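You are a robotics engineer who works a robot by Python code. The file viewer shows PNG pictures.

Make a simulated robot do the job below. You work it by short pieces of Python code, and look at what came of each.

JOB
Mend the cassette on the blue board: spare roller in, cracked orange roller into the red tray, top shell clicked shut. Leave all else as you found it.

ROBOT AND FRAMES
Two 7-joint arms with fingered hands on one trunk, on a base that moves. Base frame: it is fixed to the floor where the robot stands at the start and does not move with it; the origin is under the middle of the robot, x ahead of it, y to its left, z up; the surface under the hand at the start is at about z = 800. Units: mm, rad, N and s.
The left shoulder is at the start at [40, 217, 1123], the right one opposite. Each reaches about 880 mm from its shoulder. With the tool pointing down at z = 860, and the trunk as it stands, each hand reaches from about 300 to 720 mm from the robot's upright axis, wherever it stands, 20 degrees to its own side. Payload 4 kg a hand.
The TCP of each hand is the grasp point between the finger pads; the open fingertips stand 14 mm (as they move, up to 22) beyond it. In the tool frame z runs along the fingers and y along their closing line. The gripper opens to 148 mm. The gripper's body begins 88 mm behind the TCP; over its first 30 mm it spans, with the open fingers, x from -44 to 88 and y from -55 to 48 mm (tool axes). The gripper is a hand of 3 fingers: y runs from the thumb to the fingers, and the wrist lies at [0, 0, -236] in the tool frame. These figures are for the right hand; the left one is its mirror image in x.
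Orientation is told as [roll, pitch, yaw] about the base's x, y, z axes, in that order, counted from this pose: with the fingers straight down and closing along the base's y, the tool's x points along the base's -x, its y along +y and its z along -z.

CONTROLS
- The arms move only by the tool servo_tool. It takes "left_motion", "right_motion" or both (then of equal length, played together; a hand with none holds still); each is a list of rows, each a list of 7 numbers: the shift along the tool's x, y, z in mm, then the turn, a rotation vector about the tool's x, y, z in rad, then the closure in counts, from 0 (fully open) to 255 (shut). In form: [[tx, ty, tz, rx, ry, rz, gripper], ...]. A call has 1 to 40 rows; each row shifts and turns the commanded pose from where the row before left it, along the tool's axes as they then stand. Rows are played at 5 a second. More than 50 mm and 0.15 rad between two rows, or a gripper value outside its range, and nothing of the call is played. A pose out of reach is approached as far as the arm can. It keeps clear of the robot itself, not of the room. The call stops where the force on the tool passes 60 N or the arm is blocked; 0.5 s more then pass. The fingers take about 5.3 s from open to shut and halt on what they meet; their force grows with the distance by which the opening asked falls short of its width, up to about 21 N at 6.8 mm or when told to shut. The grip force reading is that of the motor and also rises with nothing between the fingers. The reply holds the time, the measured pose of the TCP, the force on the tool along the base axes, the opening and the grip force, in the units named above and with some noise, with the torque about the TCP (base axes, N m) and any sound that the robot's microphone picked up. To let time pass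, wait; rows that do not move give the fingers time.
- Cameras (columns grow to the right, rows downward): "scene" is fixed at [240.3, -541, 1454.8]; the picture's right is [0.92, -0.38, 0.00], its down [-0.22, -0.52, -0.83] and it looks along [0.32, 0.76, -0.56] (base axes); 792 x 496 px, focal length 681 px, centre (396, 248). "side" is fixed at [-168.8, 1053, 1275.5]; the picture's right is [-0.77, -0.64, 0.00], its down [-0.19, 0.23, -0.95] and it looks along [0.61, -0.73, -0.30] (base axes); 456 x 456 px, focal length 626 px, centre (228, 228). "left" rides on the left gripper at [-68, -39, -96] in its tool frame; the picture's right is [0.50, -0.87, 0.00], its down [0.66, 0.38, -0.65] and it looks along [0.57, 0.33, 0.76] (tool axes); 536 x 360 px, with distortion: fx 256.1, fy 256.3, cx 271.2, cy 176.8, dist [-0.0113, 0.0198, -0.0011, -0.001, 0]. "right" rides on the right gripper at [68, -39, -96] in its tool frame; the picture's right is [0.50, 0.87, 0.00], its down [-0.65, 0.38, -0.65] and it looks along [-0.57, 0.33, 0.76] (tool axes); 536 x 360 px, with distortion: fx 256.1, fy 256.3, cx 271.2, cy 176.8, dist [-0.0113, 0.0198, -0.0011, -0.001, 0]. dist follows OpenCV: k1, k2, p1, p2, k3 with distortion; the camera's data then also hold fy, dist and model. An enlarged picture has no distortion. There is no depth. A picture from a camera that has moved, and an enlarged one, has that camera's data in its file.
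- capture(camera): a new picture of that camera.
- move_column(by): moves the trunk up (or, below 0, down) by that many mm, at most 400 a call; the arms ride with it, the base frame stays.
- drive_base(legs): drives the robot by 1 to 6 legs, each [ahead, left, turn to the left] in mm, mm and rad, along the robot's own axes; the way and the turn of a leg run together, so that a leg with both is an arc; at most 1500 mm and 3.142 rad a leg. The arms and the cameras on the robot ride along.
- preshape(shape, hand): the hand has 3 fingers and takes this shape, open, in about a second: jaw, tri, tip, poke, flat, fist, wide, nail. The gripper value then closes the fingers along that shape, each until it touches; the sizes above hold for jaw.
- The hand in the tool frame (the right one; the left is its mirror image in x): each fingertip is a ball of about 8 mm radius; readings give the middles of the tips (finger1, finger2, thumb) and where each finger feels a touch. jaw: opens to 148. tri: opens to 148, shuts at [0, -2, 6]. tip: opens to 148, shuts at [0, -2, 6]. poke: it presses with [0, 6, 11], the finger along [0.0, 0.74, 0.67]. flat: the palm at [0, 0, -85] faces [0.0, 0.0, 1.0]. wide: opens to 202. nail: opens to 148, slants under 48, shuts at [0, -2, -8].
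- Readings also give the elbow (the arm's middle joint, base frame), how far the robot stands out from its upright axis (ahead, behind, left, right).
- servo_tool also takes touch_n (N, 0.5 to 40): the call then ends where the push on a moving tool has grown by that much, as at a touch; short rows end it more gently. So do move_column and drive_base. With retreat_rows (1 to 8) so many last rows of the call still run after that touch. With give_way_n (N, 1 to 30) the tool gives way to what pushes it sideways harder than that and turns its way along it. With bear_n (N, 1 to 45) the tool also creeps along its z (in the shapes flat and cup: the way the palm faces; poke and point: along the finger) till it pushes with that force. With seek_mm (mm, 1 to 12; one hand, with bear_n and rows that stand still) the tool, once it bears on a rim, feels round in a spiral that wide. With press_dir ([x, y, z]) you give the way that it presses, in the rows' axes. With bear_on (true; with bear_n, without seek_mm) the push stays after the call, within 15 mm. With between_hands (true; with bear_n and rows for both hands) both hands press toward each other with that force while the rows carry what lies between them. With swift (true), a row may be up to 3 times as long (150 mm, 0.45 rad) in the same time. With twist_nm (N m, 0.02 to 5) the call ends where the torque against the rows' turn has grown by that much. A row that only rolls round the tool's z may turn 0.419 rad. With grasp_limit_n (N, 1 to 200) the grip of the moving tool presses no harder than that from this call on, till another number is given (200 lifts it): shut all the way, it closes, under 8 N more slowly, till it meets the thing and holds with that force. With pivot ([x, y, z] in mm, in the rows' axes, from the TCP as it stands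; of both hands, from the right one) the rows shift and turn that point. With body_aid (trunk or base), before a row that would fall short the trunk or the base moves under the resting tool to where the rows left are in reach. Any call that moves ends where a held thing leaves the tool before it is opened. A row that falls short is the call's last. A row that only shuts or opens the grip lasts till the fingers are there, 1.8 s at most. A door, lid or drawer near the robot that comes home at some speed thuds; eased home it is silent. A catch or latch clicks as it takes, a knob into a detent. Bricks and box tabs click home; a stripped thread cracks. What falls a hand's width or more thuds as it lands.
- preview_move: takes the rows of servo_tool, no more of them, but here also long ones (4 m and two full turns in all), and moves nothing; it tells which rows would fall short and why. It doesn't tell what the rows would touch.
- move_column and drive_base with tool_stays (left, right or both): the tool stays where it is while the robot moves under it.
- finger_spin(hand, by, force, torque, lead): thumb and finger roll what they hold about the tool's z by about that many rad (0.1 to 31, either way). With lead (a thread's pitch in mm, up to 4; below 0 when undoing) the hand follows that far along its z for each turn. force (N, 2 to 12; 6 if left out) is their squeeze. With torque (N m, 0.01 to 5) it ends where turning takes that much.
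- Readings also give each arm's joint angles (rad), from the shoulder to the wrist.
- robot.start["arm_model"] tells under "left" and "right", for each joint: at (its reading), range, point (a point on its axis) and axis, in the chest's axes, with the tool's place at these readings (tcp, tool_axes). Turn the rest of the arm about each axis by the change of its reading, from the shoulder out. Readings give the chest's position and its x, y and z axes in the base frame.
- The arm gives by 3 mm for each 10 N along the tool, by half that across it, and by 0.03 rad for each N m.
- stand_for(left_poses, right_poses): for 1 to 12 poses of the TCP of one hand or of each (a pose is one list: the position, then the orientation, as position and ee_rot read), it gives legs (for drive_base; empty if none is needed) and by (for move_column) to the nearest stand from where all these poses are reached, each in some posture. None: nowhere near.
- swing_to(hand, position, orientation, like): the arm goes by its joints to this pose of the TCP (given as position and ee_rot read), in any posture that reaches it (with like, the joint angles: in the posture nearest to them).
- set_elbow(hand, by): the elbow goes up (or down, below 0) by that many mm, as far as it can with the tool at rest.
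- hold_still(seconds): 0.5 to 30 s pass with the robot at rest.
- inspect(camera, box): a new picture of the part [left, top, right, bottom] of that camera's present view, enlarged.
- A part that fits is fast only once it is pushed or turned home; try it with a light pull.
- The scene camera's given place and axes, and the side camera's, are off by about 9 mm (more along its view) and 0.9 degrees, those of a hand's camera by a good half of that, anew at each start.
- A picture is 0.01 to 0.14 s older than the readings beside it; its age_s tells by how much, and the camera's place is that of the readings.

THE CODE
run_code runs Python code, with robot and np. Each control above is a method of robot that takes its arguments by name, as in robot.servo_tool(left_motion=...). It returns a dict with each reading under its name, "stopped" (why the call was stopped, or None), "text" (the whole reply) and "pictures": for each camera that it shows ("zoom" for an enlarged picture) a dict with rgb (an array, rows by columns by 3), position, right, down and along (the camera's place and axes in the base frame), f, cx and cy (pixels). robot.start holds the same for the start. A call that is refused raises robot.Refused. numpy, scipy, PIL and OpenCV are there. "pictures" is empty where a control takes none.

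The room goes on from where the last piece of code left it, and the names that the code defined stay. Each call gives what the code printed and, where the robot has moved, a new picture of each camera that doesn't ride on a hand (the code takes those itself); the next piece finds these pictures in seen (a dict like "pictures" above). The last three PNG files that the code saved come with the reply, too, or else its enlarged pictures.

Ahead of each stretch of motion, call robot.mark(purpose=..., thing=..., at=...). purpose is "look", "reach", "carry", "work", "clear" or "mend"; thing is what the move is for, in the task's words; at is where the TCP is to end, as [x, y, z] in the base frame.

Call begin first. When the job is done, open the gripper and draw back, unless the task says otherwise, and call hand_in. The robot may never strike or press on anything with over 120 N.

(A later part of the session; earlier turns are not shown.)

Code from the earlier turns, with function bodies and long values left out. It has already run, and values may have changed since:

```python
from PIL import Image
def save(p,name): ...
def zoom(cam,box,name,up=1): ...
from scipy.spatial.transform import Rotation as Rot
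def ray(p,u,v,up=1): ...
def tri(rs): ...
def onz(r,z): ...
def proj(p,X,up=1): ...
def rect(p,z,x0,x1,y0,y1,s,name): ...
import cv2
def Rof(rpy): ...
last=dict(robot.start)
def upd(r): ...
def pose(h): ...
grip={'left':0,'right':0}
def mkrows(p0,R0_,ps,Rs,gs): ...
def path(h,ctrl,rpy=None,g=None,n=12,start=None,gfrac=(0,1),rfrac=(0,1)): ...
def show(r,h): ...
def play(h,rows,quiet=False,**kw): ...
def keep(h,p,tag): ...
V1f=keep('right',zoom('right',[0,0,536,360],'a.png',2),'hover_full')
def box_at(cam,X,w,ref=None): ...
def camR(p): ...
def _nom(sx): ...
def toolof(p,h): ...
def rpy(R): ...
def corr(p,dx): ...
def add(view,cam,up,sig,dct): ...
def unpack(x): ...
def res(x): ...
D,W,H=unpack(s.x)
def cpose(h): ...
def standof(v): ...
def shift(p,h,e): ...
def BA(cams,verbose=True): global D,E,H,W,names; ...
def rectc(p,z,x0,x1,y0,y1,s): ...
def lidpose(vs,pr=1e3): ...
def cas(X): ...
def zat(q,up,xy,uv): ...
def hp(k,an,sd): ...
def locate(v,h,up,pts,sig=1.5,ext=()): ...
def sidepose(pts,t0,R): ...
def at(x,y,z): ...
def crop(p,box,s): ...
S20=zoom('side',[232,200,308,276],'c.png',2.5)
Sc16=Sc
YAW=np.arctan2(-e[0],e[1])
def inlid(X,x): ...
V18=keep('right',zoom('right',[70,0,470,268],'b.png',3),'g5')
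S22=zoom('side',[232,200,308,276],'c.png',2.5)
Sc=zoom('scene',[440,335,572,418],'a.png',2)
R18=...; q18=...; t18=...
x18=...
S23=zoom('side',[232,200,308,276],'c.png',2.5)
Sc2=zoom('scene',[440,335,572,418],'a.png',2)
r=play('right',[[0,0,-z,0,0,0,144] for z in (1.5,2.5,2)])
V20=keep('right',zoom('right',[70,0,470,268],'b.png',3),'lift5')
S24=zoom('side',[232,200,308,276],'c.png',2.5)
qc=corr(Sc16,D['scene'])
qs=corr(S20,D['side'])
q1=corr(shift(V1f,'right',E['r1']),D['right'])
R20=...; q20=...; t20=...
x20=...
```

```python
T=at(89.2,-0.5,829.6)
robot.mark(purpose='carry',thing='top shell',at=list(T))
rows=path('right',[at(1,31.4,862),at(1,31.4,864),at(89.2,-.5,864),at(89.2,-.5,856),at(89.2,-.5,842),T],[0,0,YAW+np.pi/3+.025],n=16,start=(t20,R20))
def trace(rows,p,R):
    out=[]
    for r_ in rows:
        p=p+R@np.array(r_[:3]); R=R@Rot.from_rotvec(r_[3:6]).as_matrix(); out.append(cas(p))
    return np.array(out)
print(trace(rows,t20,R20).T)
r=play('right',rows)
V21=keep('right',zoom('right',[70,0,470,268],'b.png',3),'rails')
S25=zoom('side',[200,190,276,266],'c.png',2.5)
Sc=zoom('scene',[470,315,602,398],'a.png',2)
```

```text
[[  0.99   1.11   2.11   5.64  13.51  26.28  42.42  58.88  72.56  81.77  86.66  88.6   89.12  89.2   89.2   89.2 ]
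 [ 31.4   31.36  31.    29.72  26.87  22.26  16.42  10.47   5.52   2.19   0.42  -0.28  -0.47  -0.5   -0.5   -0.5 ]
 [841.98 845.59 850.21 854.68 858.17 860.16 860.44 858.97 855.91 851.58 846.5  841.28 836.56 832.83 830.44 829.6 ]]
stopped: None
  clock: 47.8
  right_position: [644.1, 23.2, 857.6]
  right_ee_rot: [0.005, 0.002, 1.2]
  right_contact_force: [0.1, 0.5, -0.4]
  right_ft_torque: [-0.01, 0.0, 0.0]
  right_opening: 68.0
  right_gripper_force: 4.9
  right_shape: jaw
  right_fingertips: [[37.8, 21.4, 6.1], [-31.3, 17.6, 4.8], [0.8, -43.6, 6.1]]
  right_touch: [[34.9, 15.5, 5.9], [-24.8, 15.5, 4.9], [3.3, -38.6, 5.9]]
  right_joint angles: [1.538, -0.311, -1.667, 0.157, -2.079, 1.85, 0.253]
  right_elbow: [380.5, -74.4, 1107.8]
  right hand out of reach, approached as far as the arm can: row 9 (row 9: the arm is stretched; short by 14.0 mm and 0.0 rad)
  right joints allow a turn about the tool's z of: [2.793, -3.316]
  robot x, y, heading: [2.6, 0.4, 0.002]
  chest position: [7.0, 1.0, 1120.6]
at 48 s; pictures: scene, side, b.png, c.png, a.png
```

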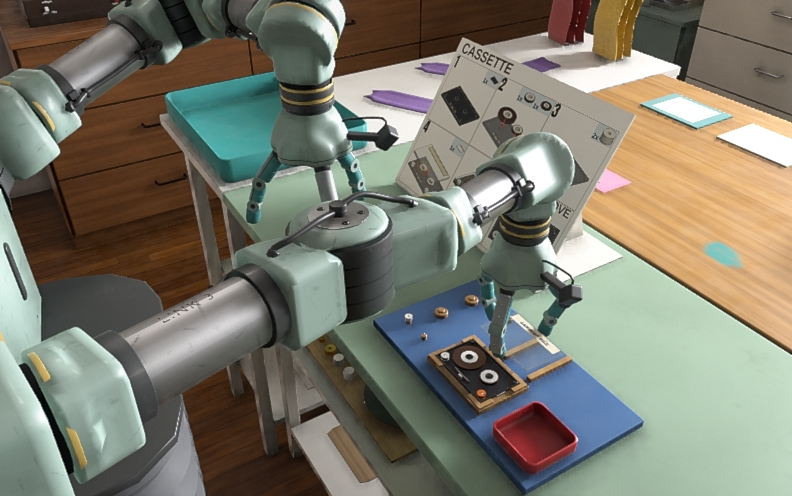

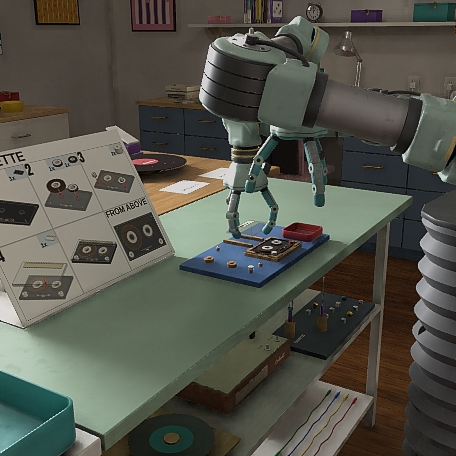

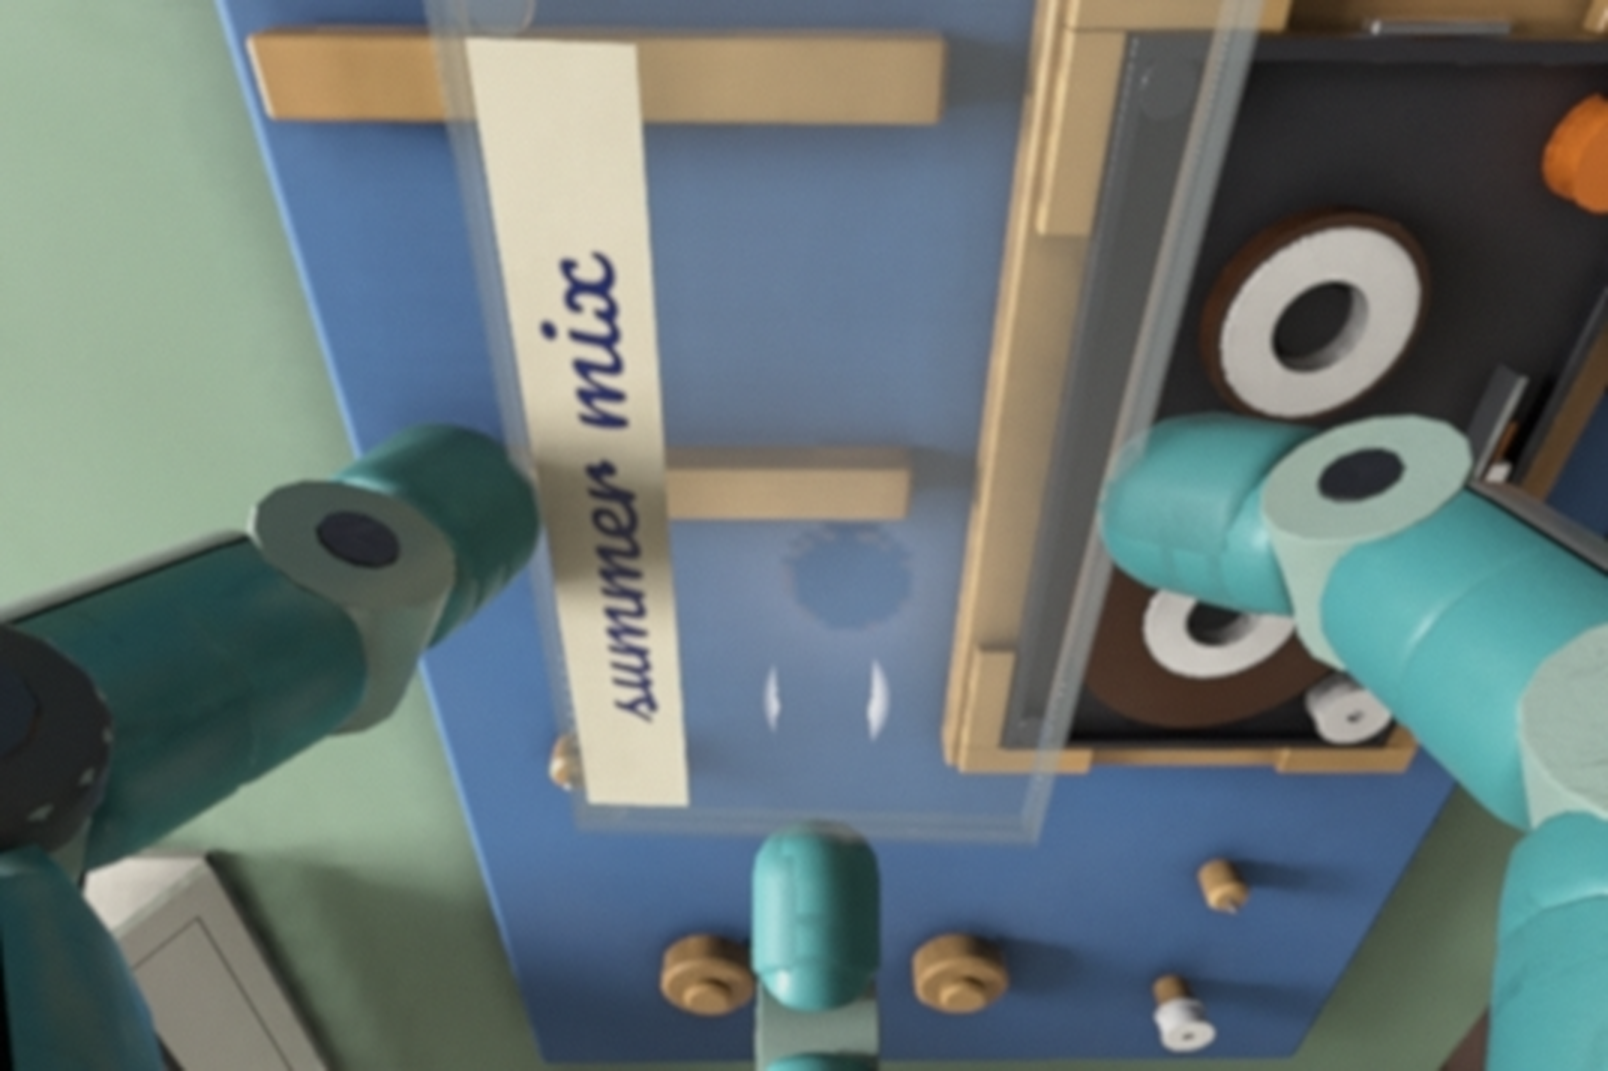

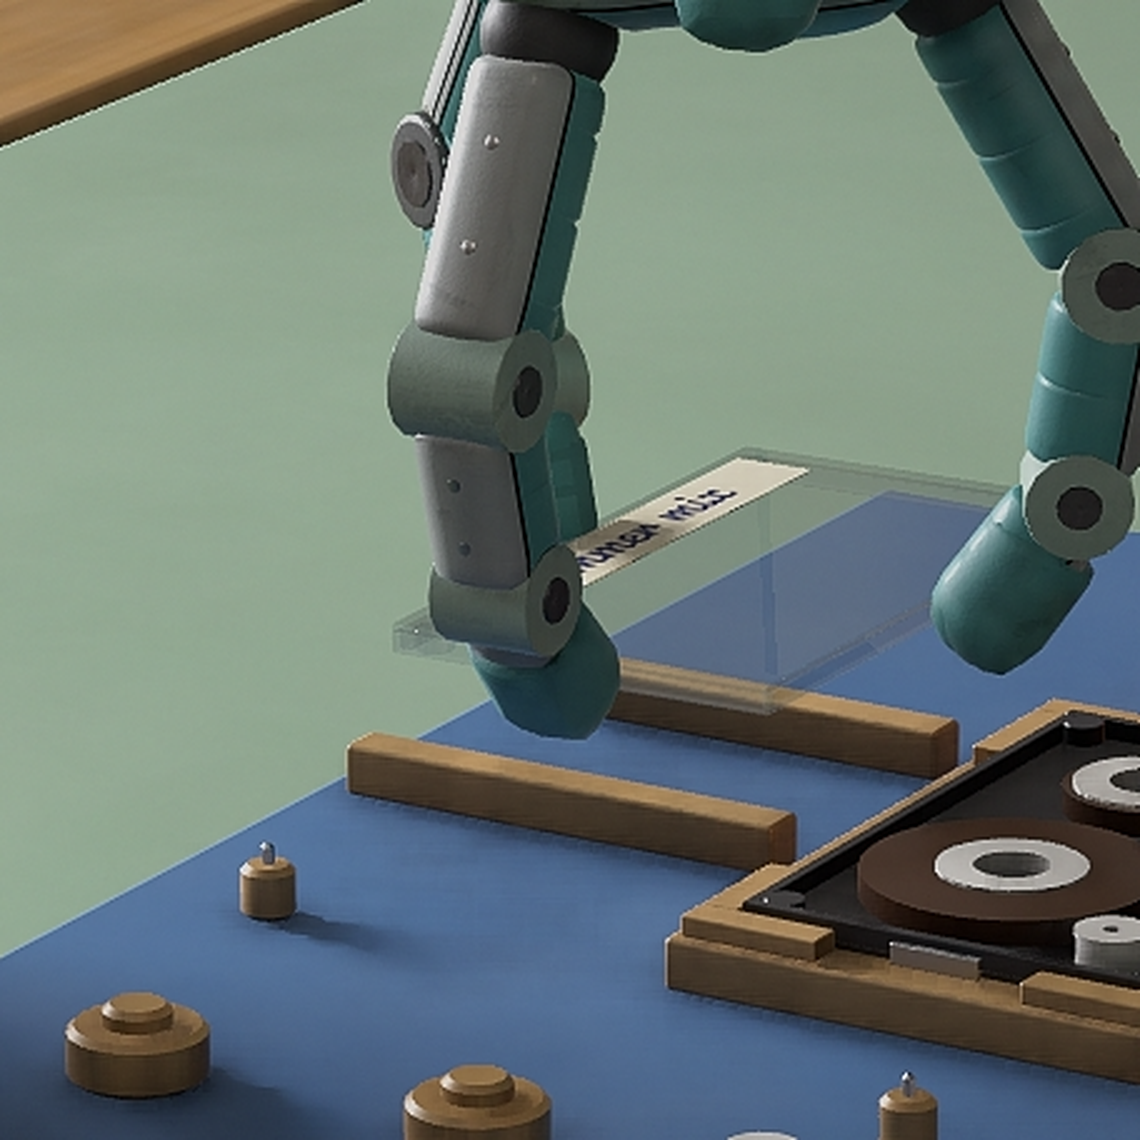

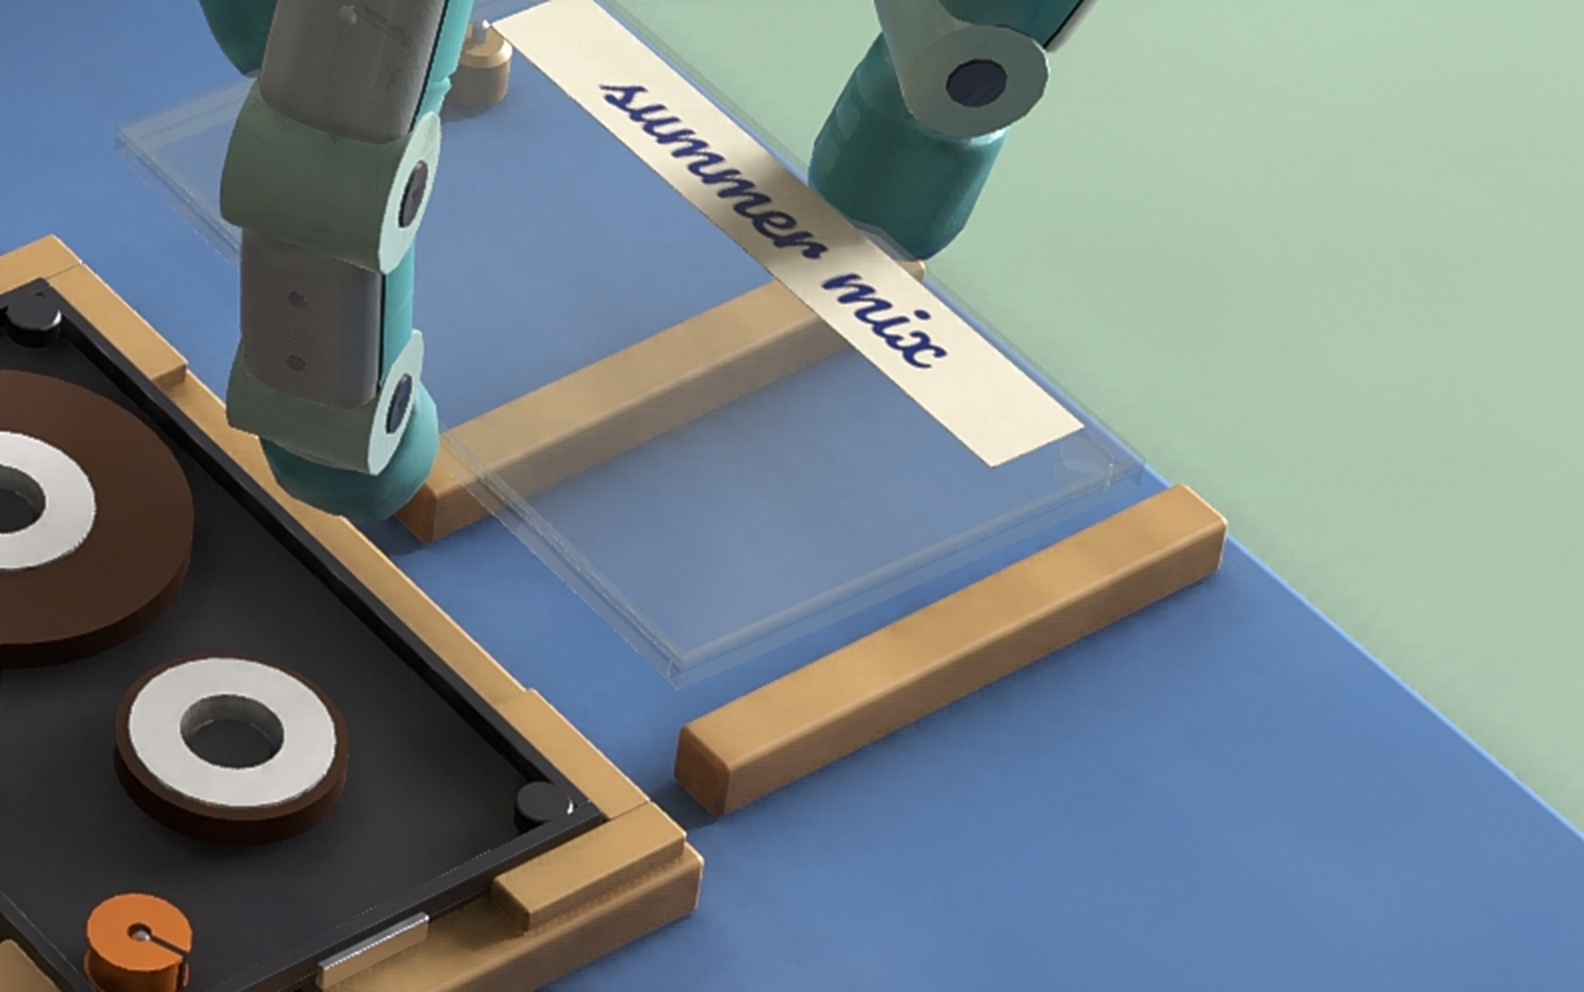

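```python
def creep(A,B,roi=(slice(75,245),slice(185,217))):
    g=lambda p:cv2.GaussianBlur(np.asarray(p['rgb']).astype(np.float32).mean(2),(0,0),1.0)
    a_,b_=g(A),g(B); out=[]
    hp_=lambda x:x/cv2.GaussianBlur(x,(0,0),5)
    a_,b_=hp_(a_),hp_(b_)
    for y0,y1,x0,x1 in ((80,146,178,211),(150,200,192,213),(196,243,201,223),(4,24,150,222),(258,276,190,236)):
        m=cv2.matchTemplate(b_[max(0,y0-4):y1+4,x0-4:x1+4],a_[y0:y1,x0:x1],cv2.TM_CCOEFF_NORMED); j,i=np.unravel_index(m.argmax(),m.shape)
        if 0<i<8 and 0<j<8:
            dx=.5*(m[j,i-1]-m[j,i+1])/(m[j,i-1]-2*m[j,i]+m[j,i+1]); dy_=.5*(m[j-1,i]-m[j+1,i])/(m[j-1,i]-2*m[j,i]+m[j+1,i])
        else: dx=dy_=0
        out.append((round(float(i-4+dx),2),round(float(j-4+dy_),2)))
    return out
print(creep(V20,V21))
qc0=corr(seen['scene'],D['scene'])
for uv in ((230,205),(440,470),(397,183),(530,290),(790,355)): print(onz(ray(qc0,*uv),802))
YL=YAW+np.radians(35)
rowsR=path('right',[[625,0,885],[600,-330,900],[600,-330,824]],[0,0,YAW+np.pi/3-.35],n=22,start=cpose('right'))
O=W['orange']
rowsL=path('left',[[450,140,1008],[O[0]-10,O[1]+40,990],[O[0],O[1],930],[O[0],O[1],872]],[0,0,YL],g=205,n=22,start=cpose('left'),gfrac=(0,1))
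print(robot.preview_move(right_motion=rowsR,left_motion=rowsL)['text'])
print(trace(rowsR,*cpose('right')).T); print(trace(rowsL,*cpose('left')).T)
Tr=at(-12,-108,850)
print(Tr,robot.stand_for(left_poses=[[*Tr,0,0,YL],[*O,0,0,YL],[*W['spare'],0,0,YL]])['text'])
```

```text
[(0.2, 0.23), (0.08, 0.14), (0.06, 0.11), (0.16, 0.4), (0.06, 0.06)]
[379.31 581.81 802.  ]
[ 478.74 -104.32  802.  ]
[697.83 533.34 802.  ]
[754.12 140.06 802.  ]
[1003.64 -125.39  802.  ]
every row is in reach
left fingertips at the last pose, as now bent (base frame): [[589.0, 39.0, 867.0], [486.0, -59.0, 867.0], [622.0, -99.0, 867.0]]
right fingertips at the last pose, as now bent (base frame): [[558.0, -346.0, 817.0], [606.0, -296.0, 818.0], [631.0, -359.0, 817.0]]
[[  61.91   60.73   58.67   55.61   51.45   46.14   39.7    32.26   24.07   15.42    6.69   -1.75   -9.53  -16.34  -21.97  -26.31  -29.39  -31.33
   -32.38  -32.81  -32.92  -32.93]
 [  10.97    9.46    6.02   -0.43  -10.93  -26.22  -46.62  -71.94 -101.43 -133.88 -167.77 -201.37 -233.   -261.17 -284.76 -303.16 -316.3  -324.67
  -329.2  -331.09 -331.58 -331.61]
 [ 858.75  860.12  862.24  864.94  868.02  871.25  874.36  877.04  879.    879.95  879.66  877.94  874.71  870.02  864.01  857.01  849.44  841.85
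   834.87  829.16  825.36  824.  ]]
[[-132.11 -130.44 -127.38 -122.62 -116.   -107.51  -97.42  -86.24  -74.6   -63.21  -52.72  -43.65  -36.31  -30.77  -26.92  -24.48  -23.1   -22.43
   -22.16  -22.08  -22.06  -22.06]
 [ 172.63  171.01  167.54  161.38  151.86  138.67  121.99  102.47   81.12   59.17   37.89   18.41    1.57  -12.13  -22.57  -29.96  -34.74  -37.51
   -38.89  -39.42  -39.55  -39.56]
 [1008.7  1008.59 1008.29 1007.62 1006.34 1004.21 1000.96  996.37  990.25  982.55  973.29  962.67  950.97  938.59  926.02  913.76  902.33  892.2
   883.77  877.41  873.39  872.  ]]
[ 587.36 -105.77  850.  ] legs: [[75.0, -75.0, 0.0], [0.0, 0.0, -0.262]]
by: 0.0
at 48 s; pictures: scene, side
```

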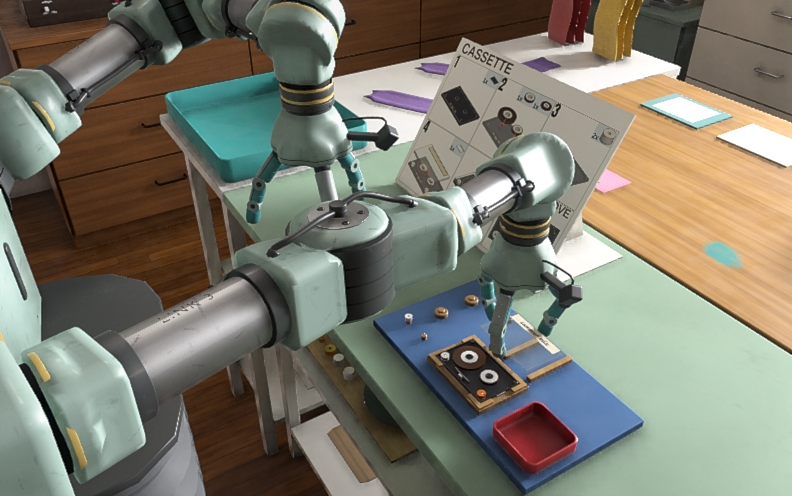

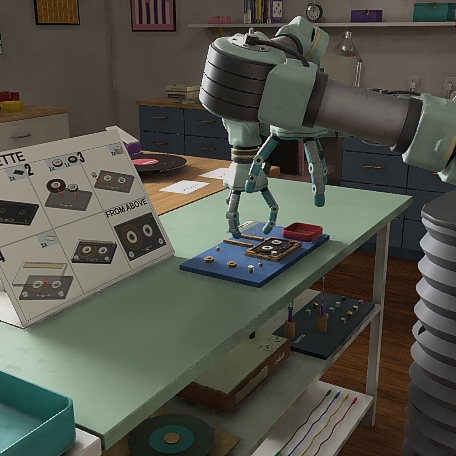

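```python
def avg(cam,box,n=4):
    ps=[robot.inspect(camera=cam,box=box)['pictures']['zoom'] for _ in range(n)]
    p=dict(ps[-1]); p['rgb']=np.mean([np.asarray(q['rgb']).astype(np.float32) for q in ps],0); return p
Ca=avg('right',[70,0,470,268]); Sa=avg('scene',[470,305,602,388]); Da=avg('side',[215,190,291,266])
r=upd(robot.hold_still(seconds=3))
Cb=avg('right',[70,0,470,268]); Sb=avg('scene',[470,305,602,388]); Db=avg('side',[215,190,291,266])
def ecc(A,B,y0,y1,x0,x1):
    g=lambda p:np.asarray(p['rgb']).astype(np.float32).mean(2)
    M=np.array([[1,0,x0],[0,1,y0]],np.float32)
    try: _,M=cv2.findTransformECC(g(A)[y0:y1,x0:x1].copy(),g(B),M,cv2.MOTION_TRANSLATION,(3,100,1e-6),None,1)
    except Exception as e: return None
    return (round(float(M[0,2]-x0),3),round(float(M[1,2]-y0),3))
ROIS=((80,146,178,211),(150,200,192,213),(196,243,201,223),(4,24,150,222),(258,276,190,236))
print([ecc(Ca,Cb,*b_) for b_ in ROIS])
print('scene',ecc(Sa,Sb,190,250,410,478),ecc(Sa,Sb,95,150,298,360))
print('side',ecc(Da,Db,190,218,170,208))
print(last['right_touch'],last['right_gripper_force'])
```

```text
[(-0.001, 0.001), (0.003, 0.002), (0.0, 0.001), (-0.028, -0.351), (-0.003, -0.006)]
scene (-1.392, -1.818) (-1.333, -1.63)
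side (-0.654, -0.06)
[[34.8, 16.0, 5.5], [-25.3, 15.1, 4.9], [3.1, -37.4, 6.2]] 5.2
at 51 s; pictures: scene, side, 165_zoom.png, 166_zoom.png, 167_zoom.png
```

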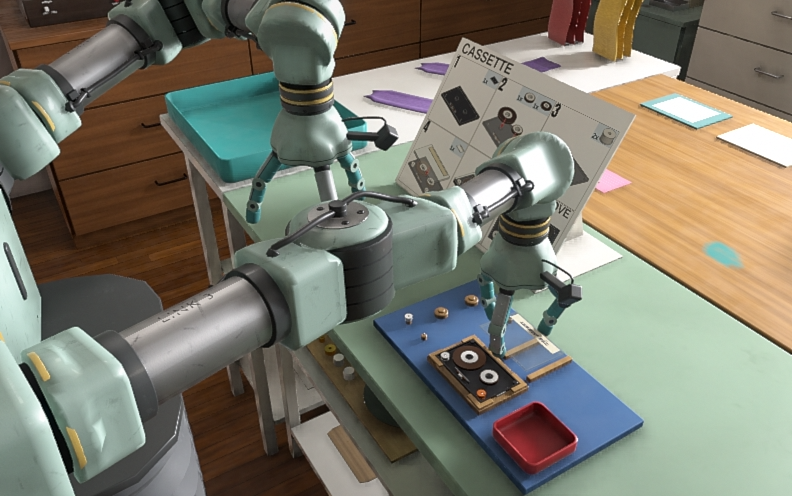

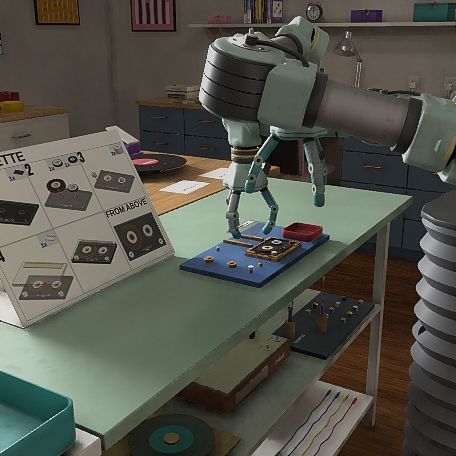

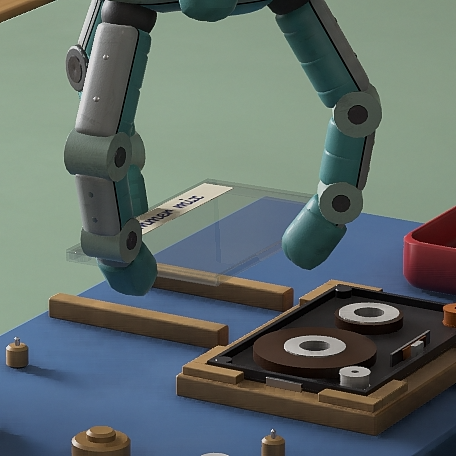

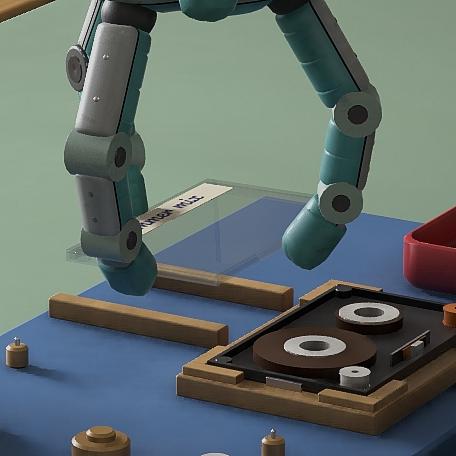

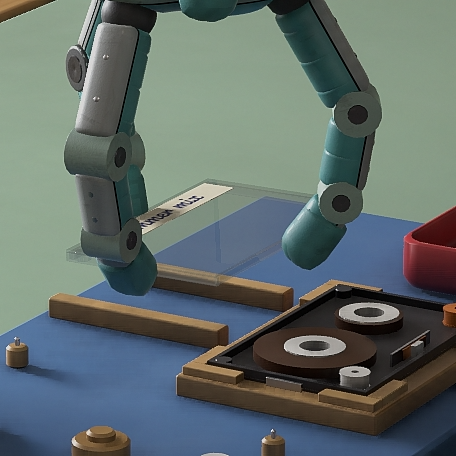

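```python
St=zoom('scene',[470,392,602,475],'a.png',2); qc=corr(St,D['scene'])
pL,RL=cpose('left')
for tgt in ([575,-112,835],[582,-122,835]):
    rows=mkrows(pL,RL,[np.array([O[0],O[1],872]),np.array([O[0],O[1],825]),np.array([O[0],O[1],860]),np.array(tgt,float),np.array([560,0,870.]),W['spare']],[Rof([0,0,YL])]*6,[200]*6)
    pR,RR=cpose('right')
    rr=mkrows(pR,RR,[np.array([610,-370,824.])]*6,[Rof([0,0,YAW+np.pi/3-.35])]*6,[144]*6)
    print(robot.preview_move(left_motion=rows,right_motion=rr)['text'])
print(onz(ray(corr(seen['side'],D['side']),412,197),802),onz(ray(corr(seen['side'],D['side']),310,275),802))
```

```text
every row is in reach
left fingertips at the last pose, as now bent (base frame): [[566.0, 210.0, 822.0], [463.0, 112.0, 822.0], [599.0, 72.0, 822.0]]
right fingertips at the last pose, as now bent (base frame): [[568.0, -386.0, 816.0], [616.0, -336.0, 817.0], [641.0, -400.0, 816.0]]
every row is in reach
left fingertips at the last pose, as now bent (base frame): [[566.0, 210.0, 822.0], [463.0, 112.0, 822.0], [599.0, 72.0, 822.0]]
right fingertips at the last pose, as now bent (base frame): [[568.0, -386.0, 816.0], [616.0, -336.0, 817.0], [641.0, -400.0, 816.0]]
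[ 566.59 -654.1   802.  ] [463.01  43.81 802.  ]
at 51 s; pictures: scene, side, a.png
```

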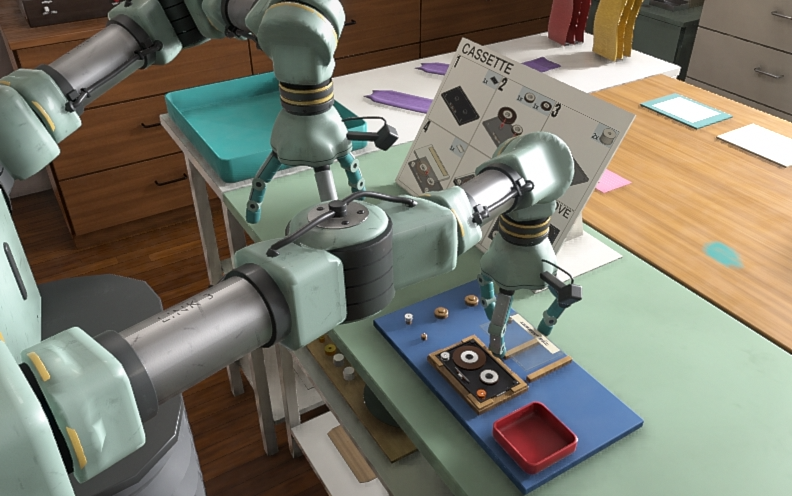

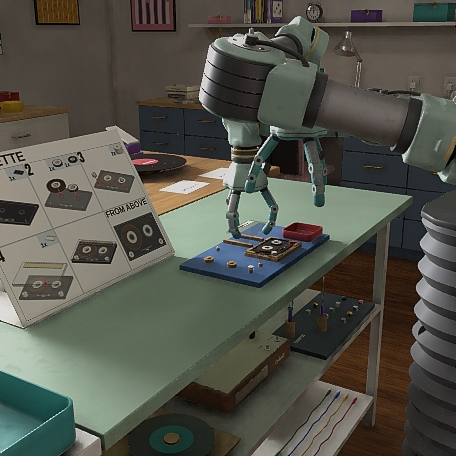

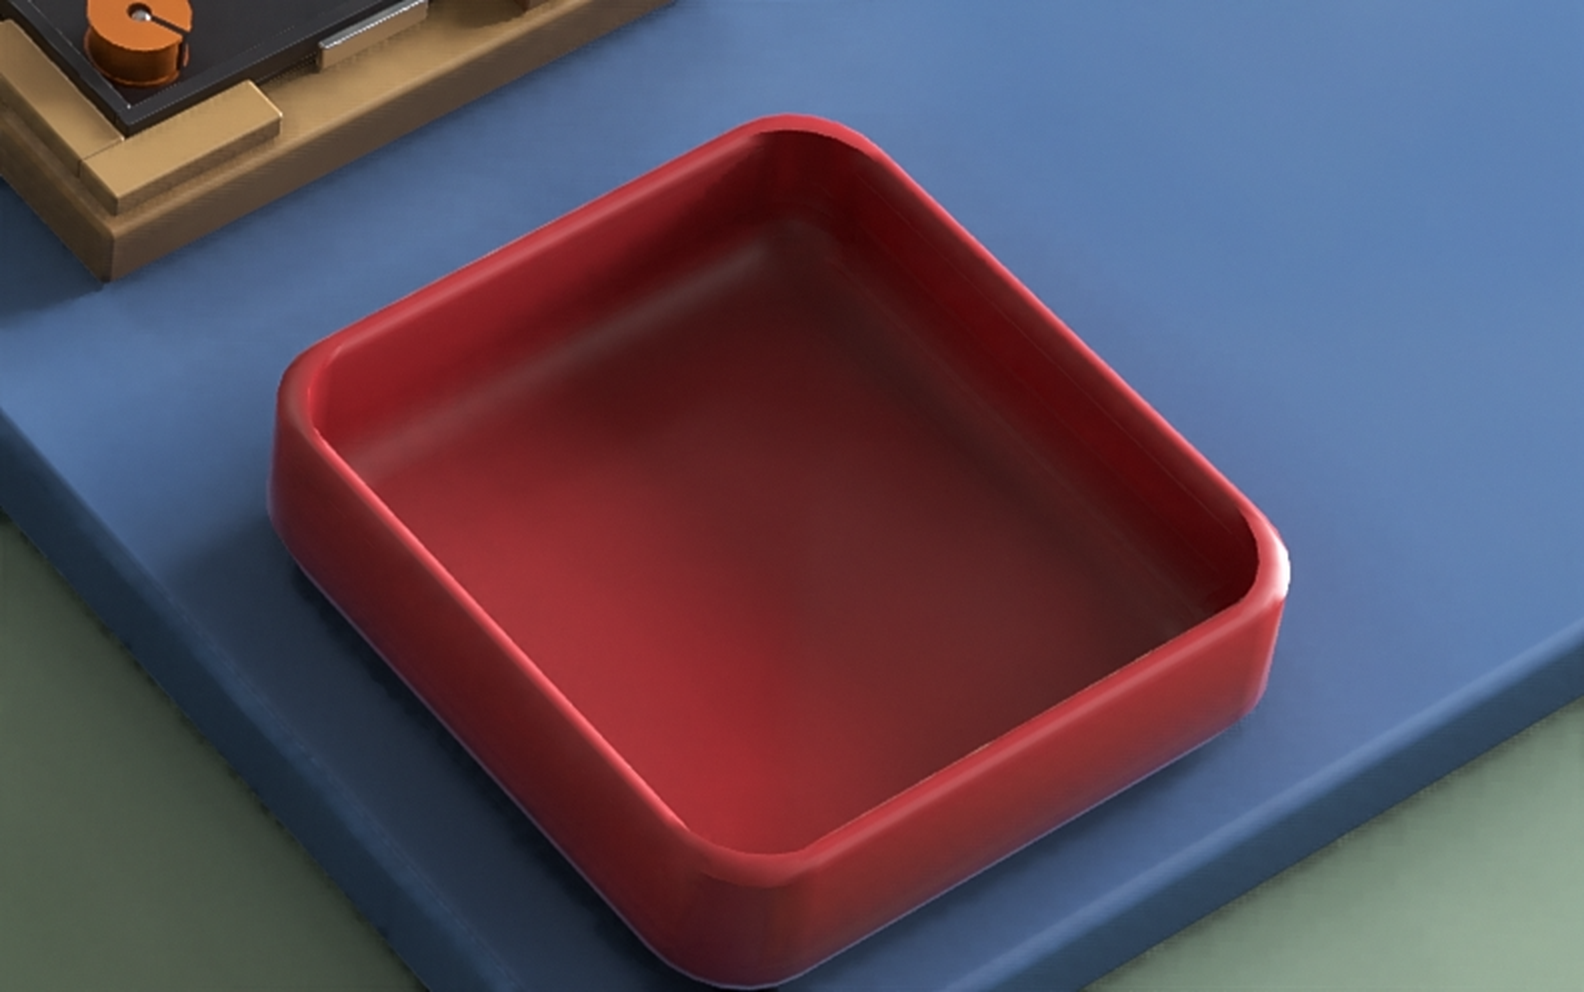

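```python
robot.mark(purpose='reach',thing='cracked orange roller',at=[O[0],O[1],866])
r=upd(robot.preshape(shape='nail',hand='left')); print(r['left_fingertips'])
rowsR=path('right',[[620,0,890],[605,-350,900],[605,-350,828]],[0,0,YAW+np.pi/3+.025],n=19,start=cpose('right'))+[[0,0,0,0,0,0,144]]*5
rowsL=path('left',[[450,140,1008],[O[0]-10,O[1]+40,990],[O[0],O[1],930],[O[0],O[1],866]],[0,0,YL],g=212,n=24,start=cpose('left'),gfrac=(0,.95))
r=upd(robot.servo_tool(left_motion=rowsL,right_motion=rowsR)); grip['left']=212
print(r['text'])
L1=keep('left',zoom('left',[70,20,470,288],'a.png',3),'hover')
SL1=zoom('side',box_at('side',[O[0],O[1],872],76),'b.png',2.5)
CL1=zoom('scene',box_at('scene',[O[0],O[1],868],150),'c.png',2)
```

```text
[[-71.0, 41.2, 6.1], [70.7, 41.5, 6.3], [-0.9, -81.6, 5.9]]
clock: 57.9
left_position: [565.8, -39.3, 866.2]
left_ee_rot: [0.004, 0.0, 0.758]
left_contact_force: [-0.3, -0.2, -0.2]
left_ft_torque: [-0.02, -0.04, 0.02]
left_opening: 24.7
left_gripper_force: 0.1
left_shape: nail
left_fingertips: [[-18.4, 10.0, -8.1], [18.3, 10.0, -7.5], [-0.7, -21.1, -8.1]]
left_joint angles: [1.553, 0.017, -1.597, 1.108, -2.169, 1.866, -0.316]
left_elbow: [406.1, 194.7, 1115.0]
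right_position: [603.2, -351.8, 826.8]
right_ee_rot: [-0.003, -0.004, 1.225]
right_contact_force: [0.3, 0.0, 0.0]
right_ft_torque: [-0.03, -0.01, -0.07]
right_opening: 68.3
right_gripper_force: 5.3
right_shape: jaw
right_fingertips: [[36.6, 22.3, 5.6], [-32.1, 17.8, 5.3], [0.8, -43.6, 6.1]]
right_touch: [[34.3, 16.6, 5.5], [-26.4, 15.0, 5.2], [3.0, -38.3, 7.0]]
right_joint angles: [1.55, 0.717, -1.737, 1.138, -2.016, 1.67, 0.257]
right_elbow: [332.3, -434.8, 1110.5]
left joints allow a turn about the tool's z of: [2.793, -3.665]
right joints allow a turn about the tool's z of: [3.142, -3.142]
trunk travel left (down, up): [-293.0, 212.0]
robot x, y, heading: [2.6, 0.4, 0.002]
stands out: [680.0, 276.0, 276.0, 505.0]
chest position: [6.0, -1.7, 1122.0]
chest axes: [[1.0, 0.0, -0.0054], [0.0, 1.0, 0.0015], [0.0054, -0.0015, 1.0]]
at 58 s; pictures: scene, side, a.png, b.png, c.png
```

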